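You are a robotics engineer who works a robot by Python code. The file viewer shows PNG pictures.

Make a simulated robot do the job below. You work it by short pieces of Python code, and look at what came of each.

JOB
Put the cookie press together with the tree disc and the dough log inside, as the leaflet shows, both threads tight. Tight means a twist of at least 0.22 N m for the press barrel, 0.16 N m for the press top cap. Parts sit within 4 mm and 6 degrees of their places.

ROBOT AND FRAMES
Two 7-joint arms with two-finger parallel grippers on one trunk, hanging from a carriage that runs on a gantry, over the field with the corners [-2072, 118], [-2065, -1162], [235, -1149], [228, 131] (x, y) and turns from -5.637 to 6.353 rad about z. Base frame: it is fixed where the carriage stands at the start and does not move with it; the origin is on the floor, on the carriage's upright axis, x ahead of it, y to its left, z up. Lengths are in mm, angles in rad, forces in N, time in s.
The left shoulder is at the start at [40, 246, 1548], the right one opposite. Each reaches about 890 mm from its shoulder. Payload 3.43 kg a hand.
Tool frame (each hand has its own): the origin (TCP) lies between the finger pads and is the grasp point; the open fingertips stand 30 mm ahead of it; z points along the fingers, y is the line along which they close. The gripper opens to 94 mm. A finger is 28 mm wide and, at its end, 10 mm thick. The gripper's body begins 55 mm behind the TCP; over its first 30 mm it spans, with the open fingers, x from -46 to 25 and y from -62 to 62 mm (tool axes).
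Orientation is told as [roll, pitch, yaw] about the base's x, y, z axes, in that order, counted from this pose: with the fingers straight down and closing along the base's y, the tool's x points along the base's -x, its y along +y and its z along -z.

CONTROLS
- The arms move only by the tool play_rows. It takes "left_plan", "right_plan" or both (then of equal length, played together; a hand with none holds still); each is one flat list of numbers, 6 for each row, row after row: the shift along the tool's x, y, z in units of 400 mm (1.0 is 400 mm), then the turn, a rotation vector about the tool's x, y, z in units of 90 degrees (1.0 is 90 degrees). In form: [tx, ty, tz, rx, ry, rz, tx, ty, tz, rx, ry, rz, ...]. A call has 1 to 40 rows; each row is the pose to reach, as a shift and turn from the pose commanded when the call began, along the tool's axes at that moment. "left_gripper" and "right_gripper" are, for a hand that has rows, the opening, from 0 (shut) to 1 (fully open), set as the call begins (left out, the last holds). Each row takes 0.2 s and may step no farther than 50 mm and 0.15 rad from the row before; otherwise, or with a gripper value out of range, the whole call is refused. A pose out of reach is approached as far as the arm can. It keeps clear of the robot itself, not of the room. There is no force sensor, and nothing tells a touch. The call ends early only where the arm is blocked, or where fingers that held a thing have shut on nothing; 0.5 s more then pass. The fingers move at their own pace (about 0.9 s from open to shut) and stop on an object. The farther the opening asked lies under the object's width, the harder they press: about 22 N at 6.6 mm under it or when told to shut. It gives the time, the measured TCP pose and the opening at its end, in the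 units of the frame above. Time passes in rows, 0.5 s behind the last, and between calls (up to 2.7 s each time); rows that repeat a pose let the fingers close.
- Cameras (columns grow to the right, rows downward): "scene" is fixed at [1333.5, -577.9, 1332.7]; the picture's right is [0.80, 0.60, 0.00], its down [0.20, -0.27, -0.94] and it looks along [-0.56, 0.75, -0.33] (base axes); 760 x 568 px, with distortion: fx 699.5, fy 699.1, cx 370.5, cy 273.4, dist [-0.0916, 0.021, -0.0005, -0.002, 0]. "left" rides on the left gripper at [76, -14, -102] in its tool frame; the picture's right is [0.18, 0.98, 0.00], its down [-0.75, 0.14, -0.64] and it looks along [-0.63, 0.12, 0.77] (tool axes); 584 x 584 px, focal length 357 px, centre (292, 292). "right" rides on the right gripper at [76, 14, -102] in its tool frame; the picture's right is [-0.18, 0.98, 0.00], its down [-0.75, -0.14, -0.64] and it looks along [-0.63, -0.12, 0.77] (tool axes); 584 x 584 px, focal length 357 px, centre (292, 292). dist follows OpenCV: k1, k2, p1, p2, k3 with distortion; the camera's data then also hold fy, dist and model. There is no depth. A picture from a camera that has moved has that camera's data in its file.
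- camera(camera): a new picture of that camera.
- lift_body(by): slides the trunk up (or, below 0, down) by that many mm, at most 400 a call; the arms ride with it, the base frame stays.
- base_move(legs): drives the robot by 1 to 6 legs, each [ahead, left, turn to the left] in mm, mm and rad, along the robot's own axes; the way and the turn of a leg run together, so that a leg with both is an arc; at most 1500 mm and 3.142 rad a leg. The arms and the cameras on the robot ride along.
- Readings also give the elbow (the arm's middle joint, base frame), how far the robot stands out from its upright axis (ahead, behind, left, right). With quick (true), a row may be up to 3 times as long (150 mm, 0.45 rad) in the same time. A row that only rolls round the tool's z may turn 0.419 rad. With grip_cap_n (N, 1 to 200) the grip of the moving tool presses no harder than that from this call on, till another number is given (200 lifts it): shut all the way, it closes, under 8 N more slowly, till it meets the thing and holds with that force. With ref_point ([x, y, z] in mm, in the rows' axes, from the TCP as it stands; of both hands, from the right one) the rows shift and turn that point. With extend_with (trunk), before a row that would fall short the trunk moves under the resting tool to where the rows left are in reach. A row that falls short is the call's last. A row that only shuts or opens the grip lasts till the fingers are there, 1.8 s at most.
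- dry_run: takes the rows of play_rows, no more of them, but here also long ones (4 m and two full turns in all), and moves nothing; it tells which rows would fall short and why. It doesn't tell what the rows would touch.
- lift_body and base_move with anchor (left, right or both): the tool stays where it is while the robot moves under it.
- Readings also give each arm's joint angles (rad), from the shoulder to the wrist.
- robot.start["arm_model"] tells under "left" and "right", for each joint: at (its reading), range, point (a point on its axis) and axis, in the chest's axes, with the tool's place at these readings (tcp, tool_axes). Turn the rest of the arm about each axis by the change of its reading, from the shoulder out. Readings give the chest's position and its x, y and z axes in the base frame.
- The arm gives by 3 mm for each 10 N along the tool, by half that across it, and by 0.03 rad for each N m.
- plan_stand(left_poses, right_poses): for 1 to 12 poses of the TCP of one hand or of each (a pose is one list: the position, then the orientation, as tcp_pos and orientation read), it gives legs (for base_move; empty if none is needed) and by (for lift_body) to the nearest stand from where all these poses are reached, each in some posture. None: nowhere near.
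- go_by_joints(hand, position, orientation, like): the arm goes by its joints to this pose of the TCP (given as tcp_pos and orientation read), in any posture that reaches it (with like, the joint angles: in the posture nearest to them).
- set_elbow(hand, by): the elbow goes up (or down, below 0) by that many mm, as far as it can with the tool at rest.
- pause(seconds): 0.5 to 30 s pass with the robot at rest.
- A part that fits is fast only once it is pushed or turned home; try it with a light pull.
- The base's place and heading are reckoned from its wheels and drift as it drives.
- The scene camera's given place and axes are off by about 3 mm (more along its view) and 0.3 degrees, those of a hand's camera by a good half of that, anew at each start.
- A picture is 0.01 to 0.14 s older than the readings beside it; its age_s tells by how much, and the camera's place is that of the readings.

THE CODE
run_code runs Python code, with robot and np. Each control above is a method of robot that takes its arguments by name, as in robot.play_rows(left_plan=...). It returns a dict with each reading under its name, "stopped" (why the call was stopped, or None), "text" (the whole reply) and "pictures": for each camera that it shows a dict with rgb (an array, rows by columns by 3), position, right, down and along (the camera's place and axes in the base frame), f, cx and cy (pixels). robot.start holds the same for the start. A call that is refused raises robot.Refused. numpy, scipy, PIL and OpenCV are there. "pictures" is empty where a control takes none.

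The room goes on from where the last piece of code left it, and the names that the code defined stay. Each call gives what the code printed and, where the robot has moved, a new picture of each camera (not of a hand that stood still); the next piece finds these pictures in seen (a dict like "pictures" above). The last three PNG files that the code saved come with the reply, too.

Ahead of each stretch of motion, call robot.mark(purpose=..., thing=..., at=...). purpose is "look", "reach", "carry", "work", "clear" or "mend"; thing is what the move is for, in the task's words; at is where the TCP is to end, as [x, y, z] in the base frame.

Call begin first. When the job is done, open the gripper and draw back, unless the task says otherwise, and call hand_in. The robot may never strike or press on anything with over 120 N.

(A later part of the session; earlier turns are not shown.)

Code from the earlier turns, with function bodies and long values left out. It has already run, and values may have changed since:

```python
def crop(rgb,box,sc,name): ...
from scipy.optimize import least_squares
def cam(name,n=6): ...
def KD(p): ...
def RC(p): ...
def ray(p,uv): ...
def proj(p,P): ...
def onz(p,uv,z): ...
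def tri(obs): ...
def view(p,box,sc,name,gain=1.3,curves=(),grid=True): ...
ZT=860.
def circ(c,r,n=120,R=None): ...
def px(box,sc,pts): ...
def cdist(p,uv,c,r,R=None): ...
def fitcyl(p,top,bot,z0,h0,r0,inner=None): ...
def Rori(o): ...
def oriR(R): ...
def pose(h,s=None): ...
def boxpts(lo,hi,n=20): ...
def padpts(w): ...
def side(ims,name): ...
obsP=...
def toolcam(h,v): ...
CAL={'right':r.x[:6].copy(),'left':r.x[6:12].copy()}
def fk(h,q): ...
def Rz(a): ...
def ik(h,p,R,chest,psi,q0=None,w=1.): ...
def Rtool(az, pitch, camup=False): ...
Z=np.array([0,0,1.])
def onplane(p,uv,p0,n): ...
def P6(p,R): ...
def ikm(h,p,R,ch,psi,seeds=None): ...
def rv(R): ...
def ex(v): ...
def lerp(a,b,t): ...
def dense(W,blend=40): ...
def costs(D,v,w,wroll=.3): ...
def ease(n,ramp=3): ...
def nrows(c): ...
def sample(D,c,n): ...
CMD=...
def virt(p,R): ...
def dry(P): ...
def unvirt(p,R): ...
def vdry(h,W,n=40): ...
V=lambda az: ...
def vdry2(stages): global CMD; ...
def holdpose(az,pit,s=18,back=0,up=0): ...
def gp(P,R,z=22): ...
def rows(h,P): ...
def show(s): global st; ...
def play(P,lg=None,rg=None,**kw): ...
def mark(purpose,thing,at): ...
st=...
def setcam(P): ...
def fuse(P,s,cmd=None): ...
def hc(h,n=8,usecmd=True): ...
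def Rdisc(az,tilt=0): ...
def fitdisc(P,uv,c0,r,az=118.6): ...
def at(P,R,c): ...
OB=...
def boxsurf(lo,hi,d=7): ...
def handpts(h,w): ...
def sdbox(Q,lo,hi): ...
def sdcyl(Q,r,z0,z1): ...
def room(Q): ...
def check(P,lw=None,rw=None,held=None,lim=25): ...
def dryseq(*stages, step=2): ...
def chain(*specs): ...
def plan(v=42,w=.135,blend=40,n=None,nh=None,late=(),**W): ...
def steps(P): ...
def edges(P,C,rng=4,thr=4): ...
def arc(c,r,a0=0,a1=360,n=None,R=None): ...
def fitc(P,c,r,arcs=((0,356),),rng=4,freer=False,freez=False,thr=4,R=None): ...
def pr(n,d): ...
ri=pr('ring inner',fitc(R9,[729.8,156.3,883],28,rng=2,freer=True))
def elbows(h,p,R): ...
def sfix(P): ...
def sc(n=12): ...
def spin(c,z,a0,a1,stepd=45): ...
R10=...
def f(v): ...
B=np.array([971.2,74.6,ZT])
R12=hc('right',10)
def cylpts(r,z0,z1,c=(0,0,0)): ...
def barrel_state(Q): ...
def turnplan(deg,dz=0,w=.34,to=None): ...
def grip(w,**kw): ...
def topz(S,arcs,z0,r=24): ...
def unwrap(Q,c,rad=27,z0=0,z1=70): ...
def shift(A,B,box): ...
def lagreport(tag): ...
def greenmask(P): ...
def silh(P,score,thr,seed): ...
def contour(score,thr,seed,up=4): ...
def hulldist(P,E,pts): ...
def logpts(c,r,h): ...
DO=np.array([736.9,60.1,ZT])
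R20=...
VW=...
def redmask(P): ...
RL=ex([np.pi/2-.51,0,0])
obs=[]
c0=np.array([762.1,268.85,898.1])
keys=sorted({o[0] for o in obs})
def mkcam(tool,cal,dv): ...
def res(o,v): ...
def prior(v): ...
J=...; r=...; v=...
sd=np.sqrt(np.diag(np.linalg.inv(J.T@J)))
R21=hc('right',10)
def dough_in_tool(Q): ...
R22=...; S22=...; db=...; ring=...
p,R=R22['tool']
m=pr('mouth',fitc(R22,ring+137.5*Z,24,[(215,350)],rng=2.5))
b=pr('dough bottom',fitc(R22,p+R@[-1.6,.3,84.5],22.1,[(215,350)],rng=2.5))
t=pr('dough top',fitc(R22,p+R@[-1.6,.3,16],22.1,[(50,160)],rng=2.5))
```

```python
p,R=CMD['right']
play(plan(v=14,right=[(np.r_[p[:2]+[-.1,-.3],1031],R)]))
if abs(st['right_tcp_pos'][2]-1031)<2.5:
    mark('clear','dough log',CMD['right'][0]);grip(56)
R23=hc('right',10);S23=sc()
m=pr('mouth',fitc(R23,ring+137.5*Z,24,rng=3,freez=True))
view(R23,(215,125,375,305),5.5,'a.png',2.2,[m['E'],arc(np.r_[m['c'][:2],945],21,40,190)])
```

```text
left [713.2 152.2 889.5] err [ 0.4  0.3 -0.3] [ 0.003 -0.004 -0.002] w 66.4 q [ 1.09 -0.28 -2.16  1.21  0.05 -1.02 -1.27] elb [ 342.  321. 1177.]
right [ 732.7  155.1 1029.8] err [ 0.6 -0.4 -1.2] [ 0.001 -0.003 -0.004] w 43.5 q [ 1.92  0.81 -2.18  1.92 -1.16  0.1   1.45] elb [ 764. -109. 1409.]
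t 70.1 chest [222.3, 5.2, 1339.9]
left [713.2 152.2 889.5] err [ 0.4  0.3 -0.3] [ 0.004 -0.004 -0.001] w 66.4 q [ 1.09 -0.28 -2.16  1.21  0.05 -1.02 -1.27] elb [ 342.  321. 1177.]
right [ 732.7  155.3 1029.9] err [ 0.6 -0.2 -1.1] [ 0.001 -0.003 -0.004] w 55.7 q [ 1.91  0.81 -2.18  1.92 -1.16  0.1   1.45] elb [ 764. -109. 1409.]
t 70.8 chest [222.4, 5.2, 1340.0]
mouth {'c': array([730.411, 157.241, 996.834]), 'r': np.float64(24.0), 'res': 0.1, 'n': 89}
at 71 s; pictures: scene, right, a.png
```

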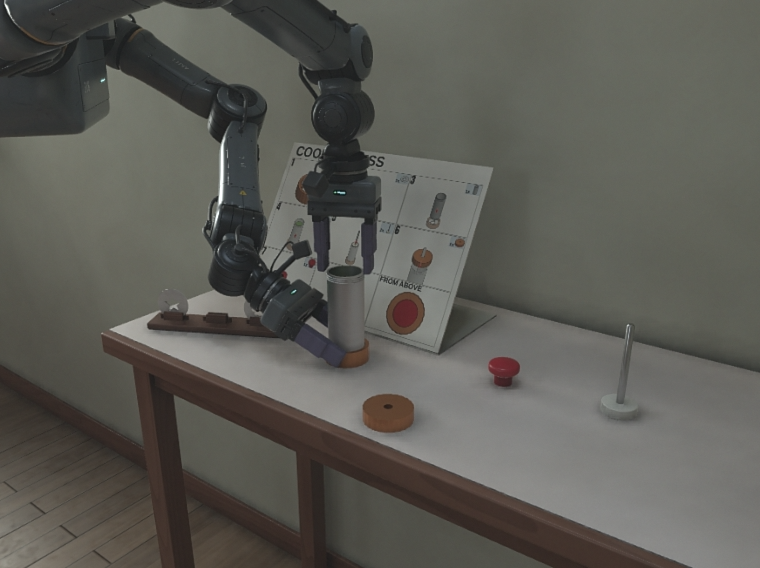

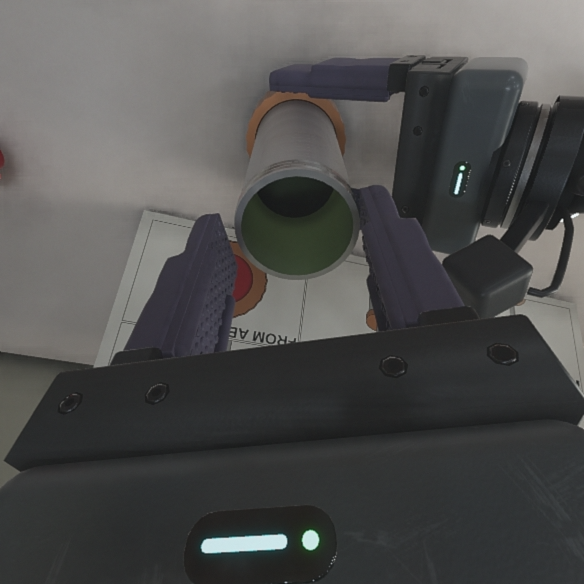

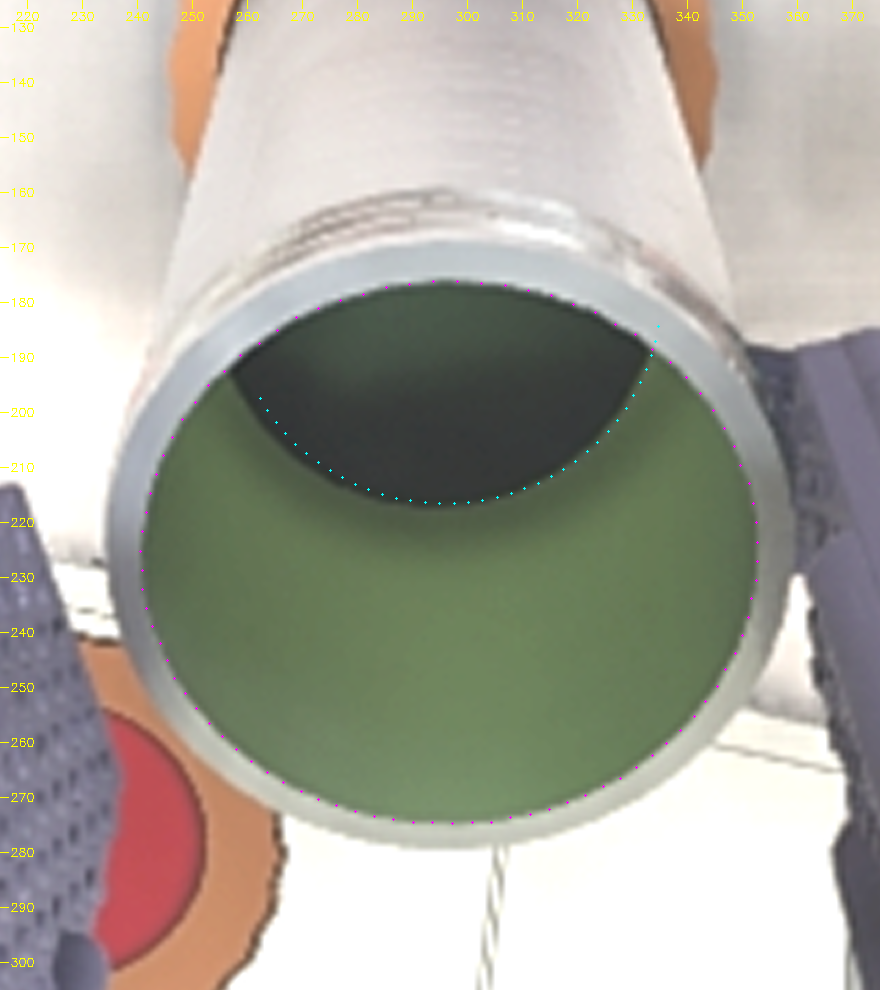

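```python
PLG=OB['plunger'][0];print(PLG,onz(VW['R18'],(32,389),872))
OB['plunger'][2]=12;OB['rod']=[PLG,5,125]
cP=np.array([0,0,27.]);Rg=Rtool(32,52);g=at(PLG+80*Z,Rg,cP);fw=Rtool(32,0)[:,2]
A=dict(blend=[30,80],right=[(CMD['right'][0]+[12,0,30],V(108)),([900,165,1050],Rtool(55,68)),(g[0]-40*fw+14*Z,Rg)])
for azi in(50,65):
    Ri=Rtool(azi,52)
    Ps=chain(A,dict(right=[g]),dict(right=[(g[0]+60*Z-10*fw,Rg),at(ring+[60,10,240],Ri,cP),at(ring+224*Z,Ri,cP)]),dict(right=[at(ring+165*Z,Ri,cP)]),
      dict(right=[at(ring+[-15,-35,200],Ri,cP),([860,53,1010],V(100)),([881,53,895],V(120))]),dict(right=[([881,53,1000],V(130)),([800,110,1125],V(230)),(ring+250*Z,V(340))]))
    dryseq(*Ps)
check(Ps[0],rw=40,lim=40);t=dry(Ps[0]);print(t)
if t.startswith('every'):
    mark('reach','plunger',g[0]);play(Ps[0],rg=40)
    R24=hc('right',10);S24=sc()
```

```text
[1115.898  245.522  860.   ] [1105.056  230.98   872.   ]
every row is in reach
every row is in reach
15 rows; {('right', 'barrel'): (12.9, 1), ('right', 'rod'): (28.7, 15), ('hands',): (31.8, 1)}
every row is in reach
left [713.2 152.2 889.5] err [ 0.4  0.3 -0.3] [ 0.004 -0.004 -0.001] w 66.4 q [ 1.09 -0.28 -2.16  1.21  0.05 -1.02 -1.27] elb [ 342.  321. 1177.]
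right [1068.4  214.1  974.8] err [ 0.5 -1.4 -0.5] [ 0.004  0.    -0.   ] w 40.4 q [ 1.49  0.73 -2.04  0.92 -0.55 -0.11  2.15] elb [ 763.  -75. 1305.]
t 74.2 chest [222.4, 5.2, 1339.7]
at 74 s; pictures: scene, right
```

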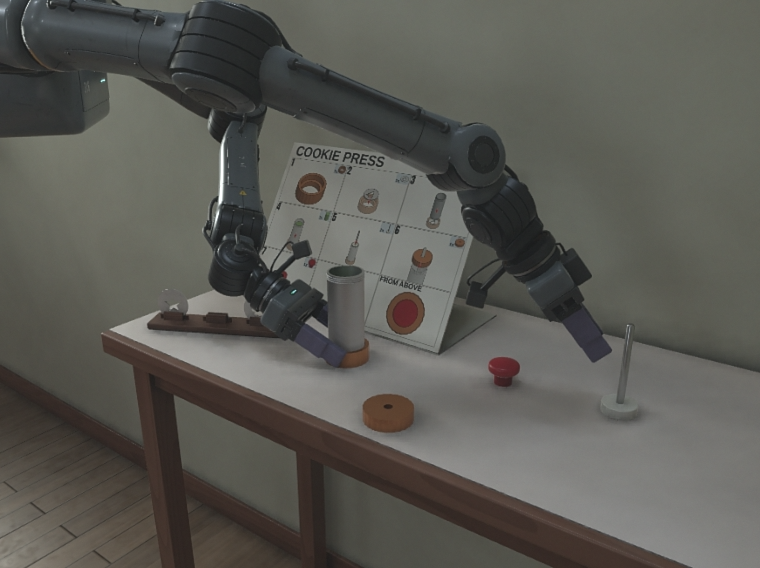

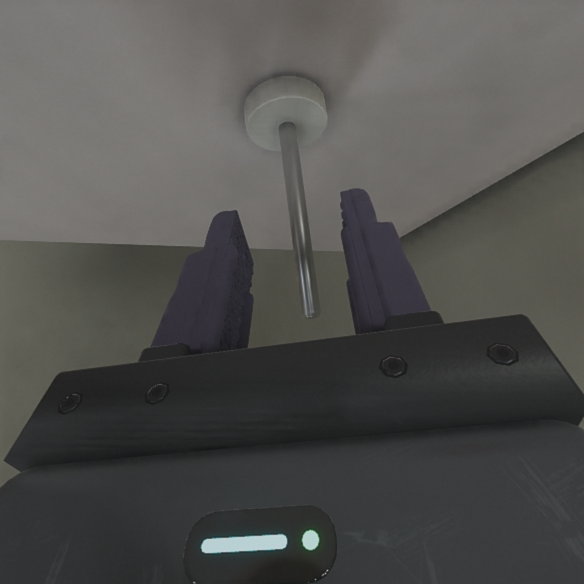

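```python
R24=hc('right',24)
top=pr('head top',fitc(R24,PLG+12*Z,23,[(-50,15),(50,115)],rng=5,freer=True,thr=1.5))
bot=pr('head bot',fitc(R24,PLG+.5*Z,23,[(135,295)],rng=5,freer=True,thr=1.5))
def rodedges(P,c,r,z0,z1,rng=4,thr=1.5,ax=Z):
    d=np.cross(ax,np.array(c)-P['position']);d/=np.linalg.norm(d)
    return [edges(P,np.array(c)+s*r*d+np.linspace(z0,z1,30)[:,None]*ax,rng,thr) for s in(1,-1)]
def roddist(P,E,c,r,ax=Z):
    d=ray(P,E);n=np.cross(d,ax);n/=np.linalg.norm(n,axis=1)[:,None];return np.abs(n@(np.array(c)-P['position']))-r
c=np.r_[bot['c'][:2],ZT]
e1=np.vstack(rodedges(R24,c,5,22,118,2.5));e2=np.vstack(rodedges(S24,PLG,5,20,118,2))
s=least_squares(lambda v:np.r_[roddist(R24,e1,[v[0],v[1],ZT],v[2]),roddist(S24,e2,[v[0],v[1],ZT],v[3])],[c[0],c[1],5,5],loss='cauchy',f_scale=.3);print('rod',s.x)
c=np.r_[s.x[:2],ZT]
view(R24,(225,60,355,330),4,'a.png',2,[top['E'],bot['E'],e1,circ(c+125*Z,5,20)])
```

```text
head top {'c': array([1117.095,  246.274,  872.   ]), 'r': np.float64(23.02), 'res': 0.1, 'n': 31}
head bot {'c': array([1116.618,  245.969,  860.5  ]), 'r': np.float64(23.47), 'res': 0.1, 'n': 40}
rod [1115.961  245.667    4.87     4.961]
at 74 s; pictures: a.png
```

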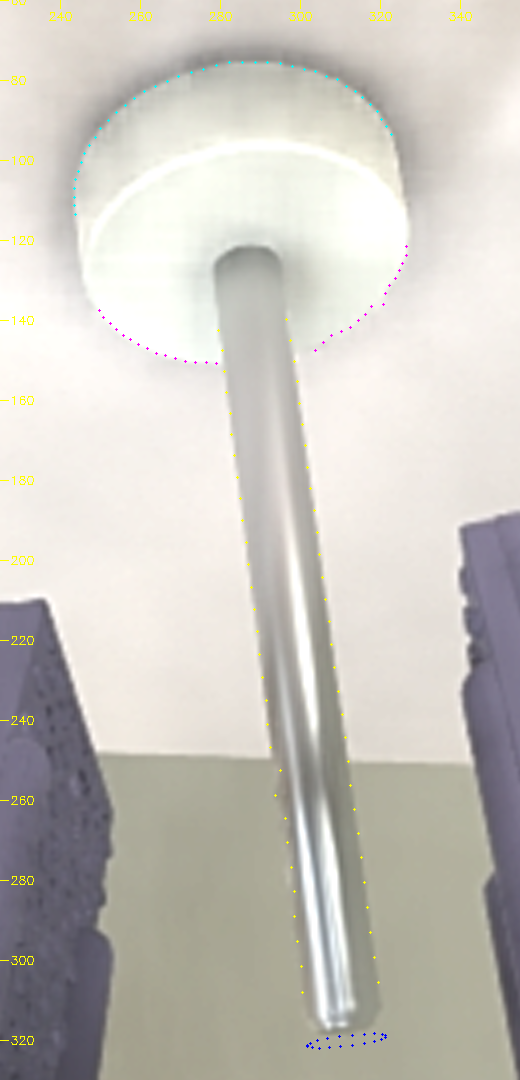

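```python
PLG=np.array([1116.3,245.8,ZT]);g=at(PLG+80*Z,Rg,cP);print(R24['tool'][0]-CMD['right'][0])
P=plan(v=16,right=[(g[0]-.6*(R24['tool'][0]-CMD['right'][0]),Rg)]);print(dry(P));play(P)
R25=hc('right',20);S25=sc()
grip(0,grip_cap_n=200)
R26=hc('right',20);S26=sc()
view(R25,(215,0,375,350),3,'/tmp/1.bmp',1.8);view(R26,(215,0,375,350),3,'/tmp/2.bmp',1.8);side(['/tmp/1.bmp','/tmp/2.bmp'],'a.png')
view(S25,(570,310,660,430),7,'/tmp/1.bmp');view(S26,(570,310,660,430),7,'/tmp/2.bmp');side(['/tmp/1.bmp','/tmp/2.bmp'],'b.png')
```

```text
[-0.13   0.225  0.046]
every row is in reach
left [713.2 152.1 889.5] err [ 0.4  0.2 -0.3] [ 0.004 -0.004 -0.001] w 66.4 q [ 1.09 -0.28 -2.16  1.21  0.05 -1.02 -1.27] elb [ 342.  321. 1177.]
right [1103.2  236.7  961.7] err [ 0.9 -0.2  0.5] [ 0.003 -0.001  0.002] w 40.4 q [ 1.37  0.49 -2.04  0.44 -0.52  0.13  2.09] elb [ 738.   -2. 1264.]
t 75.8 chest [222.4, 5.2, 1339.7]
left [713.2 152.1 889.5] err [ 0.4  0.2 -0.3] [ 0.004 -0.004 -0.001] w 66.4 q [ 1.09 -0.28 -2.16  1.21  0.05 -1.02 -1.27] elb [ 342.  321. 1177.]
right [1103.   236.8  961.5] err [ 0.7 -0.1  0.3] [ 0.003 -0.001  0.002] w 9.3 q [ 1.37  0.49 -2.04  0.44 -0.52  0.13  2.09] elb [ 738.   -2. 1264.]
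t 76.7 chest [222.4, 5.2, 1339.7]
at 77 s; pictures: scene, right, a.png, b.png
```

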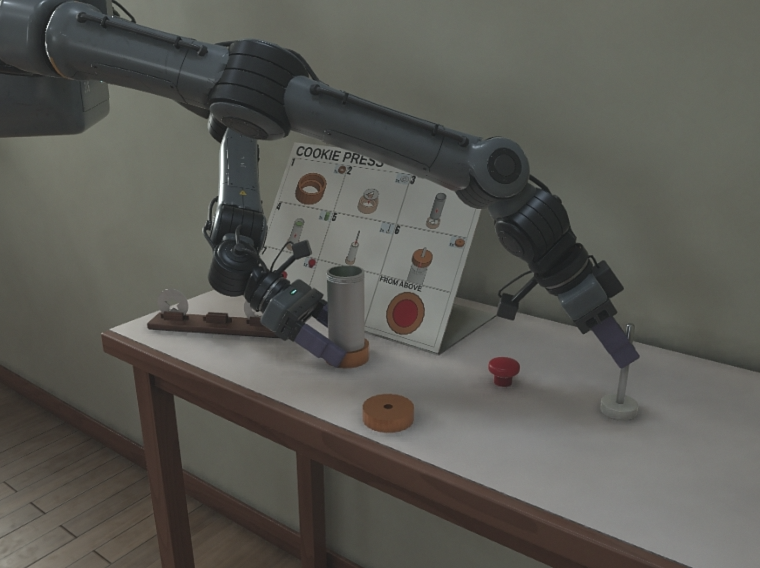

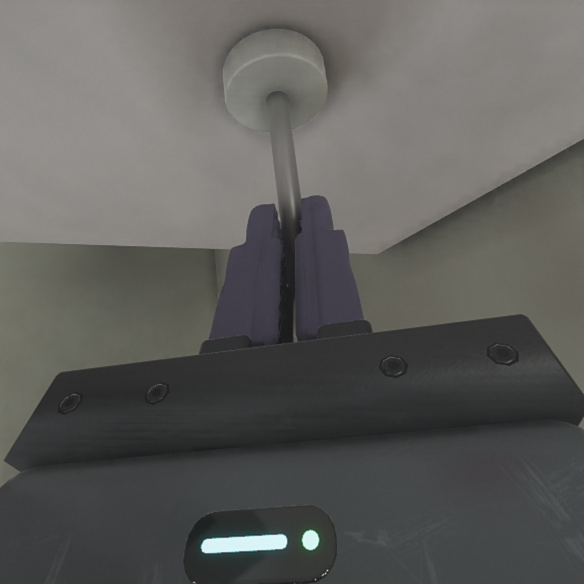

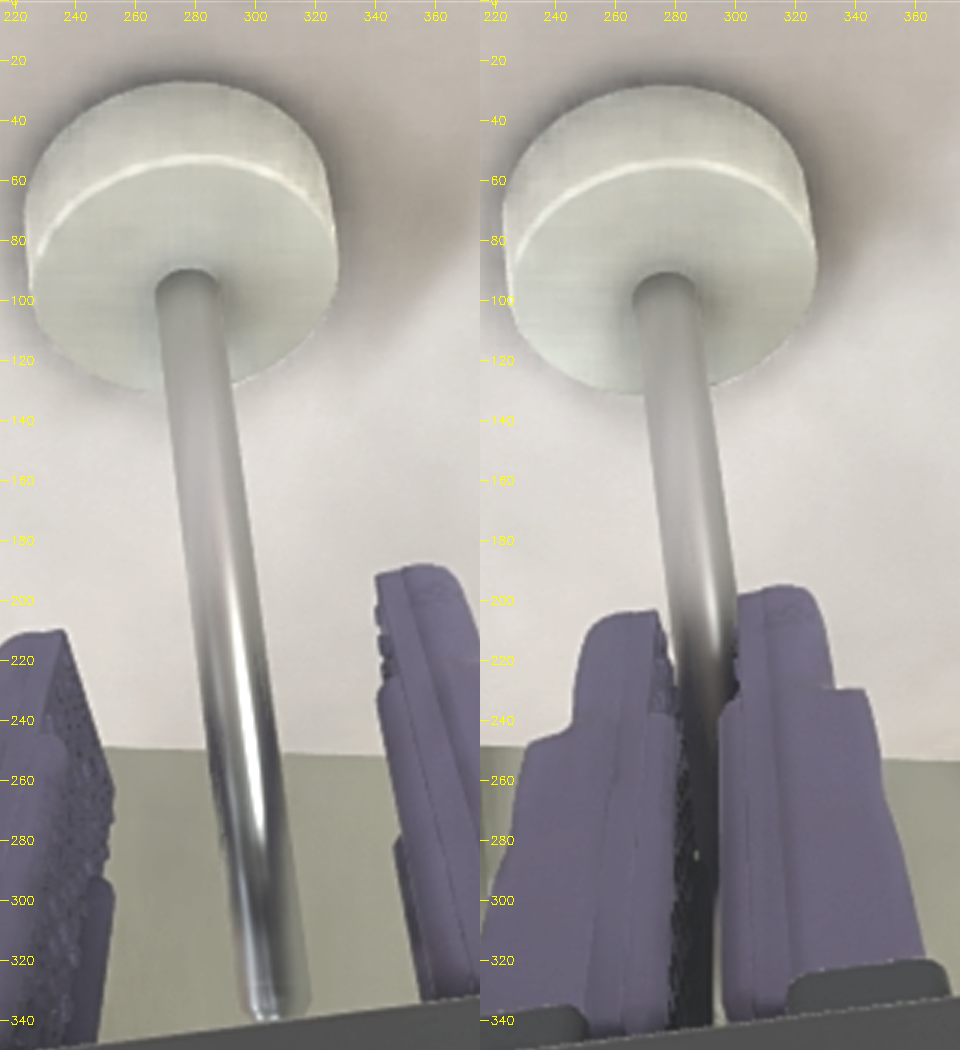

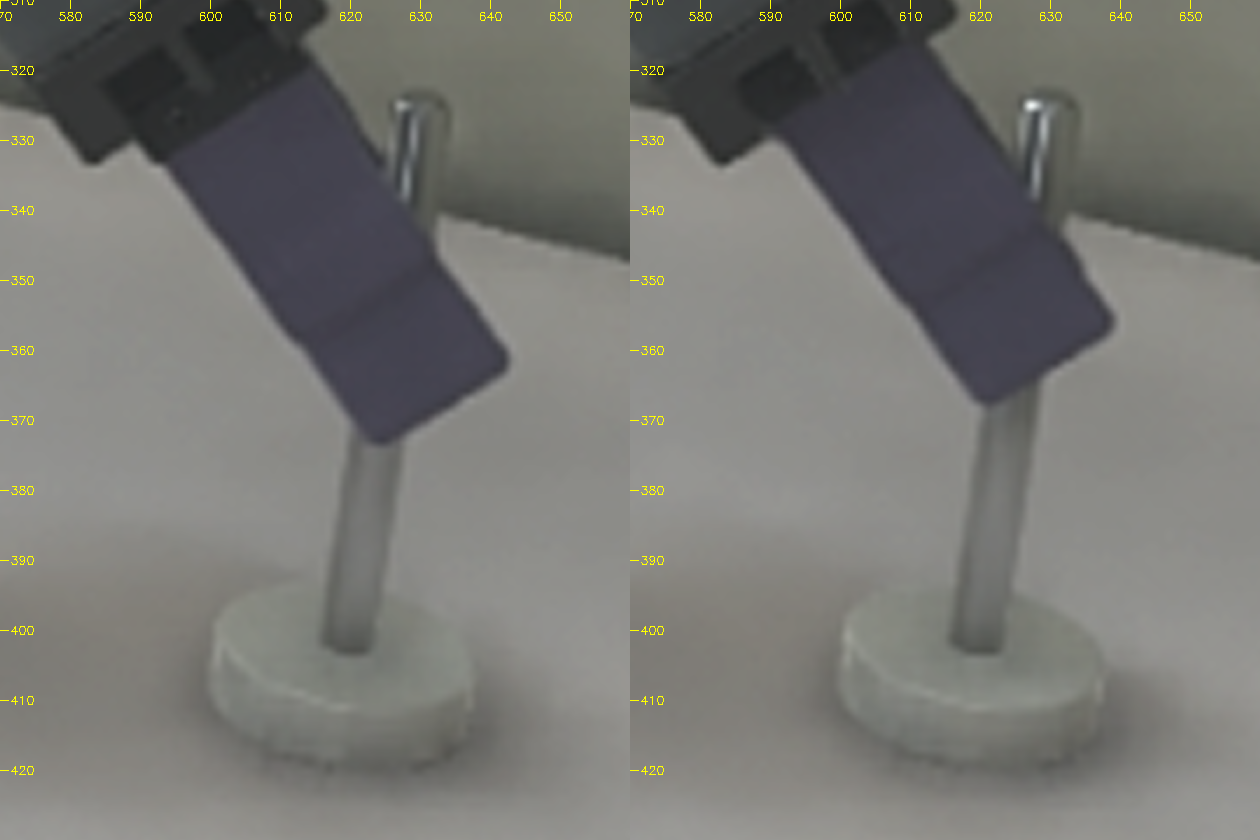

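```python
p,R=R26['tool']
bot=pr('head bot',fitc(R26,PLG+.5*Z,23.3,[(135,295)],rng=4,freer=True,thr=1.5));pb=R.T@(np.r_[bot['c'][:2],ZT]-p);print(pb,Rg.T@(PLG-g[0]))
OB.pop('plunger');OB.pop('rod');ring=np.array([731.1,157.2,ZT])
Ri=Rtool(50,52);tgt=at(ring+141.5*Z,Ri,pb)
P=plan(v=38,blend=[35,50,14],right=[(CMD['right'][0]+60*Z-8*fw,Rg),(tgt[0]+[110,25,20],Ri),(tgt[0]+18*Z,Ri),tgt])
held=np.vstack([cylpts(23.4,0,12),cylpts(5,12,123)])@Rg+pb
check(P,held=held,lim=45);t=dry(P);print(t)
check({'right':[(tgt[0]-57*Z,Ri)]},lim=60)
if t.startswith('every'):
    mark('carry','plunger',tgt[0]-56*Z);play(P)
    R27=hc('right',20);S27=sc(20)
    view(R27,(200,0,360,220),5,'a.png',1.6);view(S27,(305,180,390,300),8,'b.png',1.5)
```

```text
head bot {'c': array([1117.324,  246.846,  860.5  ]), 'r': np.float64(23.45), 'res': 0.09, 'n': 40}
[48.148 -0.336 90.694] [49.253 -0.    90.041]
15 rows; {('held', 'table'): (12.1, 1), ('held', 'barrel'): (2.8, 15), ('held', 'left'): (35.1, 15)}
every row is in reach
1 rows; {('right', 'barrel'): (14.7, 1), ('hands',): (29.9, 1)}
left [713.1 152.3 889.5] err [ 0.3  0.4 -0.3] [ 0.004 -0.004 -0.001] w 66.4 q [ 1.09 -0.29 -2.16  1.21  0.05 -1.02 -1.27] elb [ 342.  321. 1177.]
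right [ 720.2  143.  1102.9] err [ 0.9 -0.7  0.3] [ 0.002 -0.002  0.001] w 9.3 q [ 1.9   1.19 -2.02  2.43 -1.09 -0.62  2.63] elb [ 753. -232. 1380.]
t 80.1 chest [222.4, 5.2, 1340.0]
at 80 s; pictures: scene, right, a.png, b.png
```

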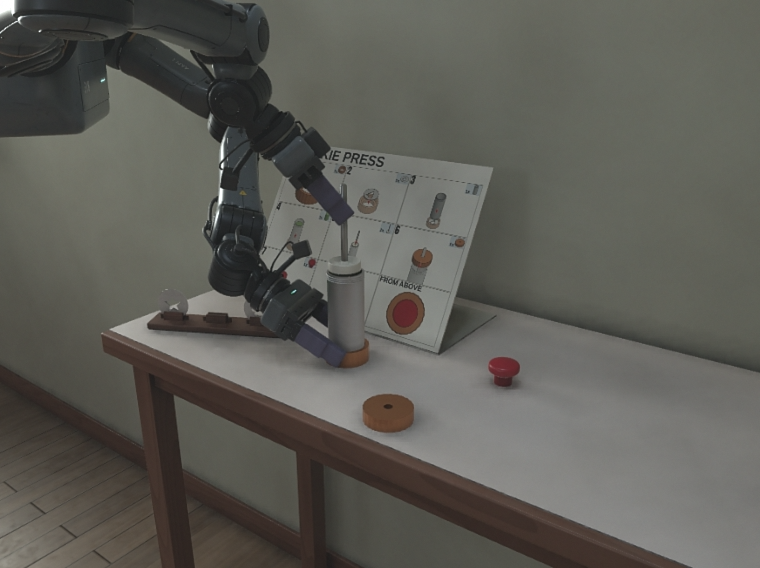

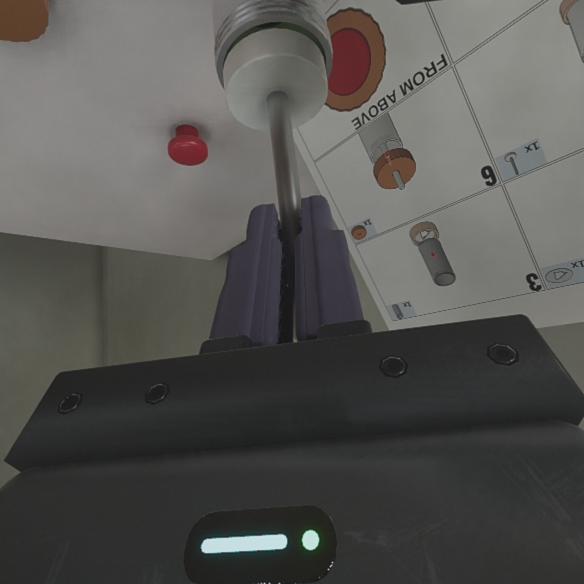

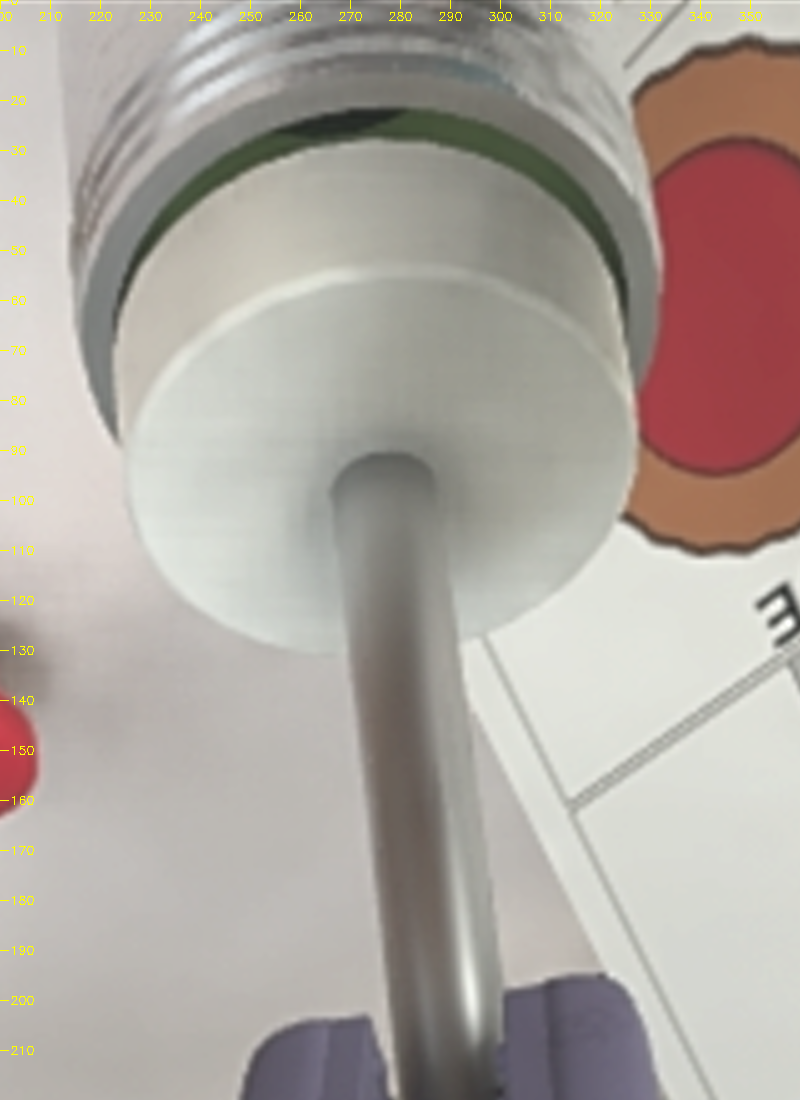

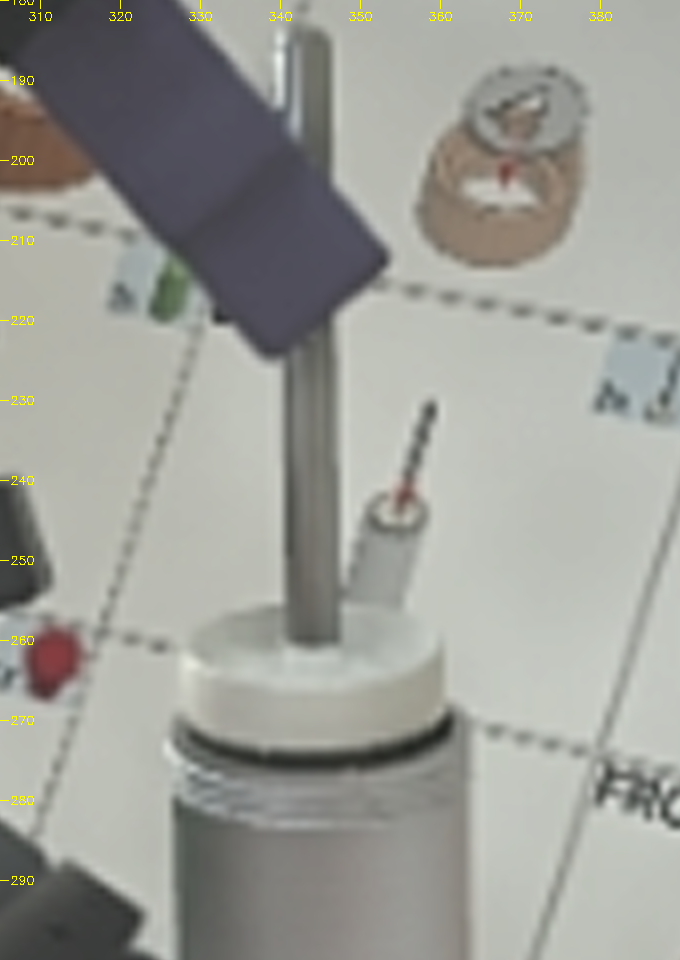

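```python
p,R=R27['tool']
mR=pr('mouth R',fitc(R27,ring+137.5*Z,24,[(165,300)],rng=2.5))
hR=pr('head R',fitc(R27,p+R@pb+.5*Z,23.45,[(165,300)],rng=2))
mS=pr('mouth S',fitc(S26,ring+138.7*Z,24,rng=2))
print('scene shift of barrel',shift(S26,S27,(352,284,368,310)))
eS=np.vstack(rodedges(S27,np.r_[mS['c'][:2],1001],5,26,62,2));eS2=np.vstack(rodedges(S27,np.r_[mS['c'][:2],1001],5,112,120,2))
hS=edges(S27,arc(mS['c']+3.2*Z,23.4,-115,15),1.3)
rt=np.cross(mS['c']-S27['position'],Z);rt/=np.linalg.norm(rt)
for E in(eS,eS2):print('rod lateral in scene',least_squares(lambda v:roddist(S27,E,mS['c']+rt*v[0],v[1]),[0,5],loss='cauchy',f_scale=.3).x)
s=least_squares(lambda v:np.r_[cdist(R27,hR['E'],mR['c']+v,23.45),cdist(S27,hS,mS['c']+v,23.45)*.5,roddist(S27,eS,mS['c']+v,5)*.5],[0,0,3.]);print('offset',s.x,rt@s.x)
print('hand only',least_squares(lambda v:cdist(R27,hR['E'],mR['c']+v,23.45),[0,0,3.]).x)
dl=s.x
view(S27,(320,250,370,290),16,'a.png',1.5,[mS['E'],hS,eS])
```

```text
mouth R {'c': array([732.051, 156.207, 997.5  ]), 'r': np.float64(24.0), 'res': 0.26, 'n': 22}
head R {'c': array([ 731.35 ,  157.425, 1002.234]), 'r': np.float64(23.45), 'res': 0.08, 'n': 33}
mouth S {'c': array([729.836, 157.851, 998.7  ]), 'r': np.float64(24.0), 'res': 0.1, 'n': 89}
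Traceback (most recent call last):
  File "code60", line 6, in <module>
    print('scene shift of barrel',shift(S26,S27,(352,284,368,310)))
                                  ~~~~~^^^^^^^^^^^^^^^^^^^^^^^^^^^
  File "code45", line 8, in shift
    return cv2.findTransformECC(f(A),f(B),np.eye(2,3,dtype=np.float32),cv2.MOTION_TRANSLATION)[1][:,2]
           ~~~~~~~~~~~~~~~~~~~~^^^^^^^^^^^^^^^^^^^^^^^^^^^^^^^^^^^^^^^^^^^^^^^^^^^^^^^^^^^^^^^
cv2.error: OpenCV(4.12.0) /io/opencv/modules/video/src/ecc.cpp:574: error: (-7:Iterations do not converge) NaN encountered. in function 'findTransformECC'
at 80 s; pictures: none, as the robot has not moved
```

```python
uv=px((200,0),5,[(118,315),(140,238),(200,172),(290,122),(390,108),(480,125),(570,185),(618,260),(628,310)])
c=least_squares(lambda v:cdist(R27,uv,[v[0],v[1],998.3],24),ring[:2]).x
mR=pr('mouth R',fitc(R27,np.r_[c,998.3],24,[(160,300)],rng=2))
eS=np.vstack(rodedges(S27,np.r_[mS['c'][:2],1001],5,26,62,2));eS2=np.vstack(rodedges(S27,np.r_[mS['c'][:2],1001],5,112,120,2))
hS=edges(S27,arc(mS['c']+3.2*Z,23.4,-115,15),1.3)
rt=np.cross(mS['c']-S27['position'],Z);rt/=np.linalg.norm(rt)
for E in(eS,eS2):print('rod lateral in scene',least_squares(lambda v:roddist(S27,E,mS['c']+rt*v[0],v[1]),[0,5],loss='cauchy',f_scale=.3).x)
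s=least_squares(lambda v:np.r_[cdist(R27,hR['E'],mR['c']+v,23.45),cdist(S27,hS,mS['c']+v,23.45)*.5,roddist(S27,eS,mS['c']+v,5)*.5],[0,0,3.]);print('offset',s.x,rt@s.x)
print('hand only',least_squares(lambda v:cdist(R27,hR['E'],mR['c']+v,23.45),[0,0,3.]).x)
dl=s.x
view(S27,(320,250,370,290),16,'a.png',1.5,[mS['E'],hS,eS]);view(R27,(205,0,345,110),7,'b.png',1.6,[mR['E'],hR['E']])
```

```text
mouth R {'c': array([731.804, 158.805, 998.3  ]), 'r': np.float64(24.0), 'res': 0.1, 'n': 33}
rod lateral in scene [-1.032  4.921]
rod lateral in scene [-0.411  4.135]
offset [-0.262 -1.206  3.616] -0.9677078981002915
hand only [-0.15  -1.101  3.443]
at 80 s; pictures: a.png, b.png
```

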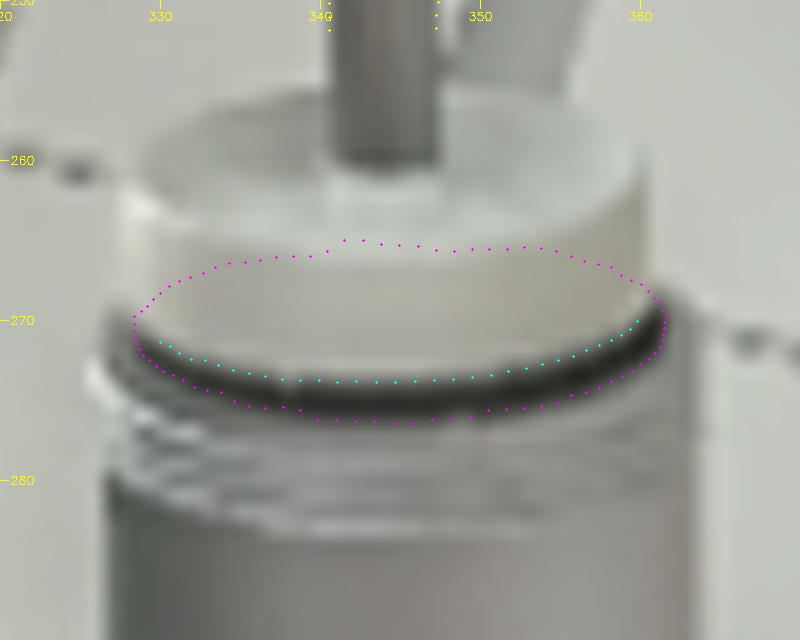

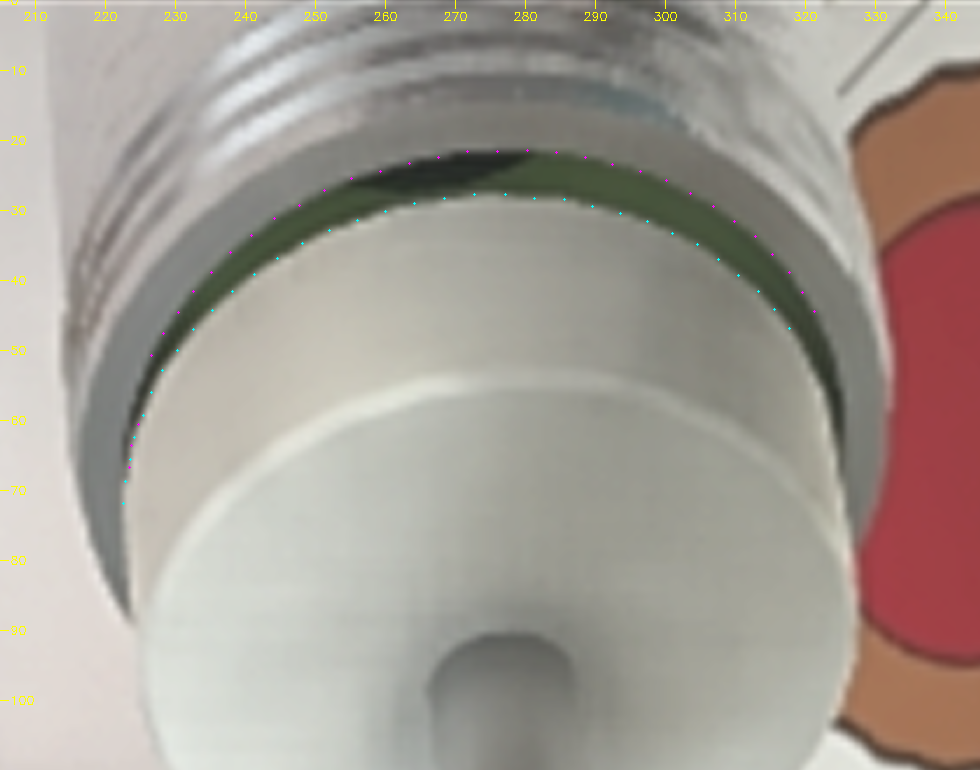

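```python
p,R=CMD['right'];c=np.r_[-dl[:2],0]
play({'right':[(p+c-.5*Z,R),(p+c-2*Z,R),(p+c-5*Z,R),(p+c-8*Z,R)]})
R28=hc('right',10,False);S28=sc();print(R28['tool'][0]-CMD['right'][0])
view(S28,(320,250,370,290),14,'/tmp/1.bmp',1.5);view(R28,(205,0,345,140),4,'/tmp/2.bmp',1.6);side(['/tmp/1.bmp','/tmp/2.bmp'],'a.png')
```

```text
left [713.1 152.2 889.5] err [ 0.3  0.3 -0.3] [ 0.004 -0.004 -0.001] w 66.4 q [ 1.09 -0.29 -2.16  1.21  0.05 -1.02 -1.27] elb [ 342.  321. 1177.]
right [ 720.7  143.1 1095. ] err [ 1.1 -1.8  0.4] [ 0.001 -0.003  0.003] w 9.3 q [ 1.88  1.19 -2.02  2.42 -1.06 -0.64  2.61] elb [ 753. -226. 1374.]
t 81.2 chest [222.3, 5.2, 1340.0]
[ 0.46  -1.063  0.132]
at 81 s; pictures: scene, right, a.png
```

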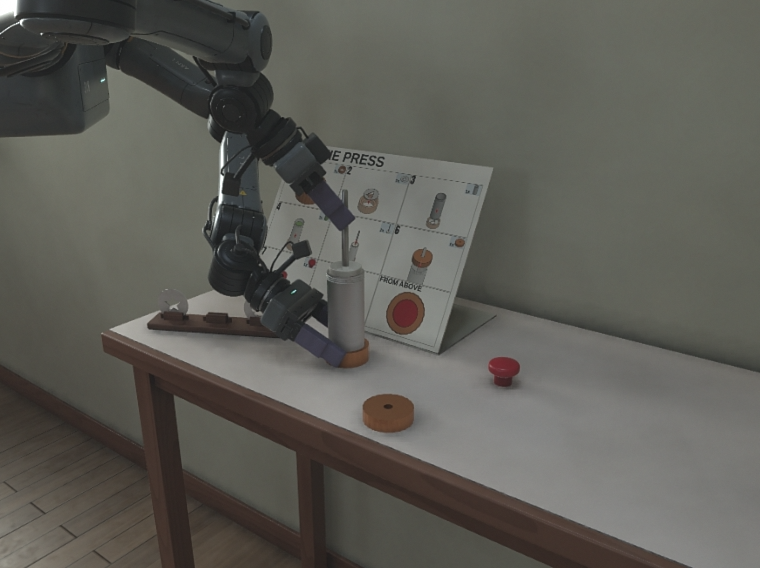

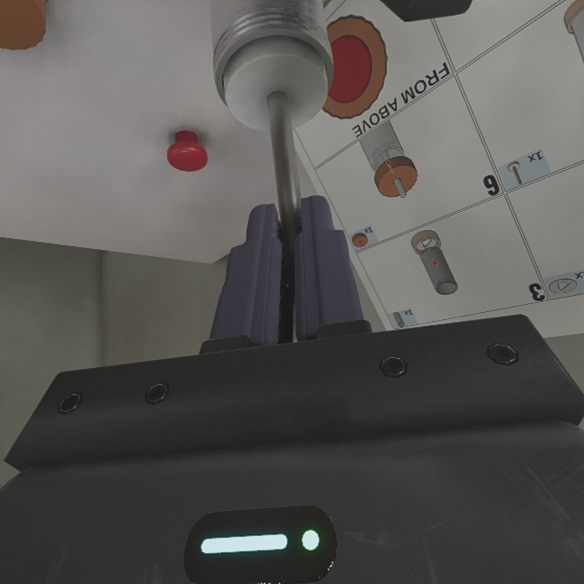

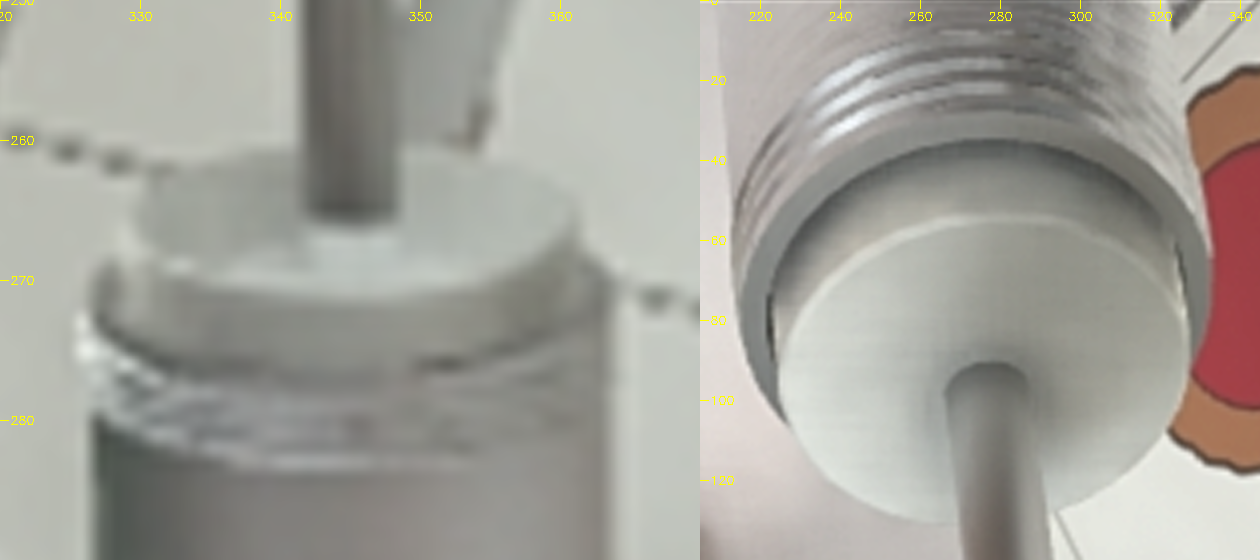

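```python
p,R=CMD['right']
P=plan(v=12,right=[(p-48.5*Z,R)]);print(dry(P));play(P)
R29=hc('right',10,False);S29=sc();e=R29['tool'][0]-CMD['right'][0];print(e)
if e[2]<3:
    mark('clear','plunger',CMD['right'][0]);grip(30)
R30=hc('right',12);S30=sc(20)
view(S29,(305,195,390,300),7,'/tmp/1.bmp',1.5);view(S30,(305,195,390,300),7,'/tmp/2.bmp',1.5);side(['/tmp/1.bmp','/tmp/2.bmp'],'a.png')
```

```text
every row is in reach
left [713.1 152.2 889.5] err [ 0.3  0.3 -0.3] [ 0.004 -0.004 -0.001] w 66.4 q [ 1.09 -0.28 -2.16  1.21  0.05 -1.03 -1.27] elb [ 342.  321. 1177.]
right [ 721.8  145.1 1049.1] err [2.2 0.2 3. ] [ 0.003 -0.006  0.   ] w 9.3 q [ 1.78  1.18 -2.1   2.37 -0.87 -0.75  2.47] elb [ 758. -225. 1357.]
t 82.9 chest [222.6, 5.2, 1340.1]
[0.629 0.606 3.663]
at 83 s; pictures: scene, right, a.png
```

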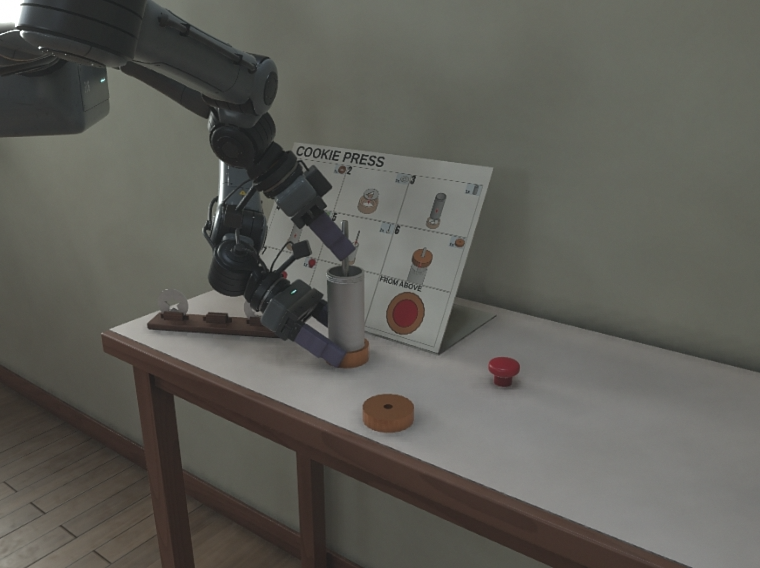

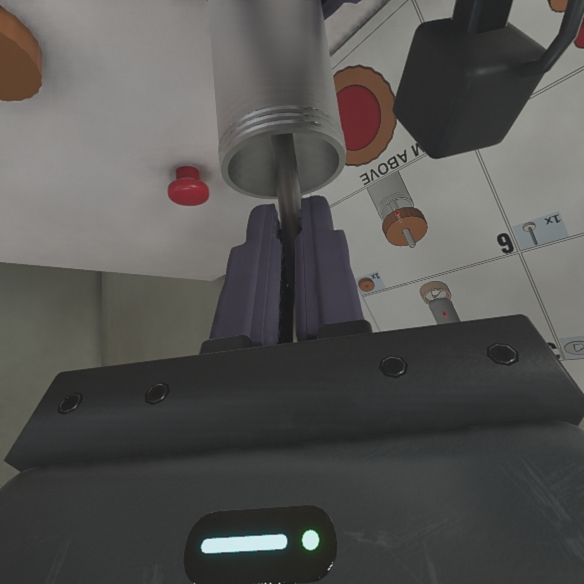

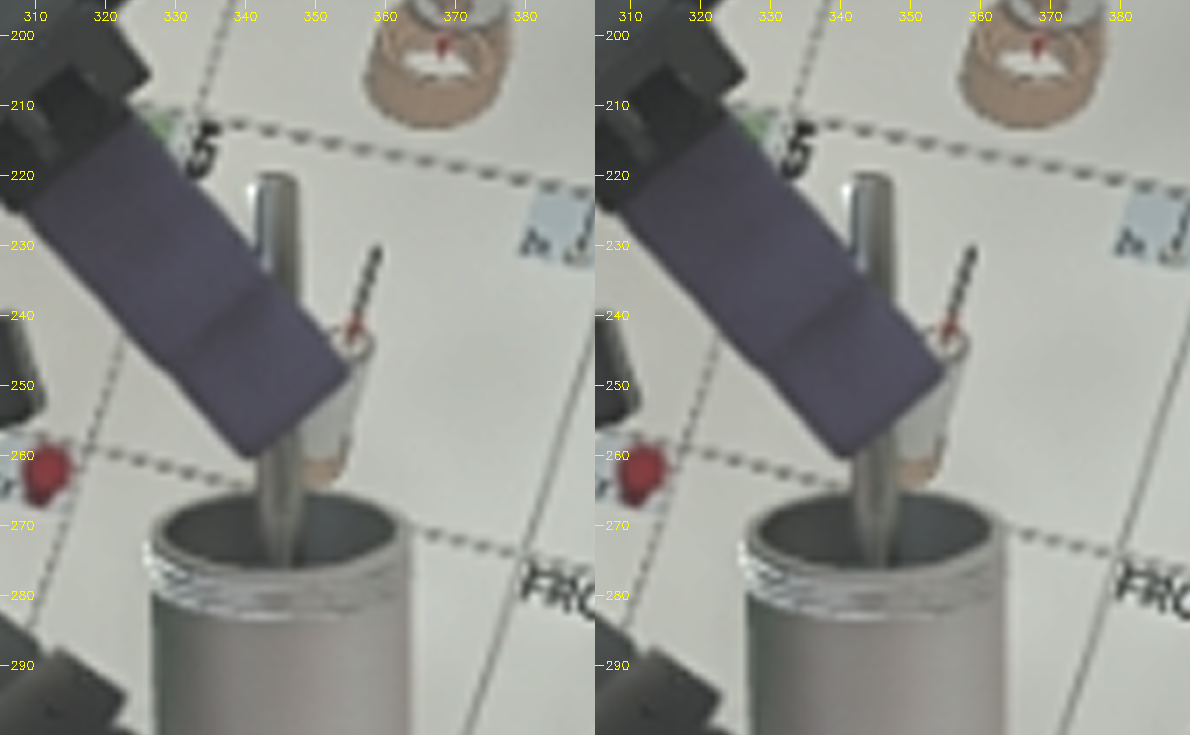

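```python
mark('clear','plunger',CMD['right'][0]);p,R=CMD['right'];grip(36)
R30=hc('right',16);S30=sc(20)
def rodfit(P,c,z0,z1,rng=3):
    E=np.vstack(rodedges(P,np.r_[c[:2],0],5,z0,z1,rng));rt=np.cross(c-P['position'],Z);rt/=np.linalg.norm(rt)
    x=least_squares(lambda v:roddist(P,E,c+rt*v[0],v[1]),[0,5],loss='cauchy',f_scale=.3).x;return rt[:2],x
mR=pr('mouth R',fitc(R30,ring+137.5*Z,24,[(75,215),(245,385)],rng=3,freez=True))
mS=pr('mouth S',fitc(S30,ring+138.7*Z,24,[(-30,100),(160,290)],rng=2))
print(rodfit(R30,mR['c'],1045,1066),rodfit(S30,mS['c'],1055,1068))
view(R30,(215,110,375,350),4,'/tmp/1.bmp',1.7,[mR['E'],circ(np.r_[mR['c'][:2],1070.5],5,20)]);view(S30,(305,195,390,300),7,'/tmp/2.bmp',1.5,[circ(np.r_[mS['c'][:2],1071.5],5,12)]);side(['/tmp/1.bmp','/tmp/2.bmp'],'a.png')
view(R27,(345,95,435,205),8,'b.png',1.8)
```

```text
left [713.1 152.2 889.5] err [ 0.3  0.3 -0.3] [ 0.004 -0.004 -0.001] w 66.4 q [ 1.09 -0.28 -2.16  1.21  0.05 -1.02 -1.27] elb [ 342.  321. 1177.]
right [ 720.4  144.2 1046.1] err [ 0.8 -0.7 -0. ] [-0.001  0.003  0.003] w 36.2 q [ 1.77  1.18 -2.1   2.36 -0.87 -0.75  2.46] elb [ 760. -224. 1357.]
t 83.9 chest [222.4, 5.2, 1339.7]
mouth R {'c': array([731.162, 157.63 , 998.335]), 'r': np.float64(24.0), 'res': 0.1, 'n': 66}
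mouth S {'c': array([729.581, 157.985, 998.7  ]), 'r': np.float64(24.0), 'res': 0.1, 'n': 64}
(array([ 0.696, -0.718]), array([-0.155,  4.241])) (array([0.773, 0.634]), array([0.481, 4.636]))
at 84 s; pictures: scene, right, a.png, b.png
```

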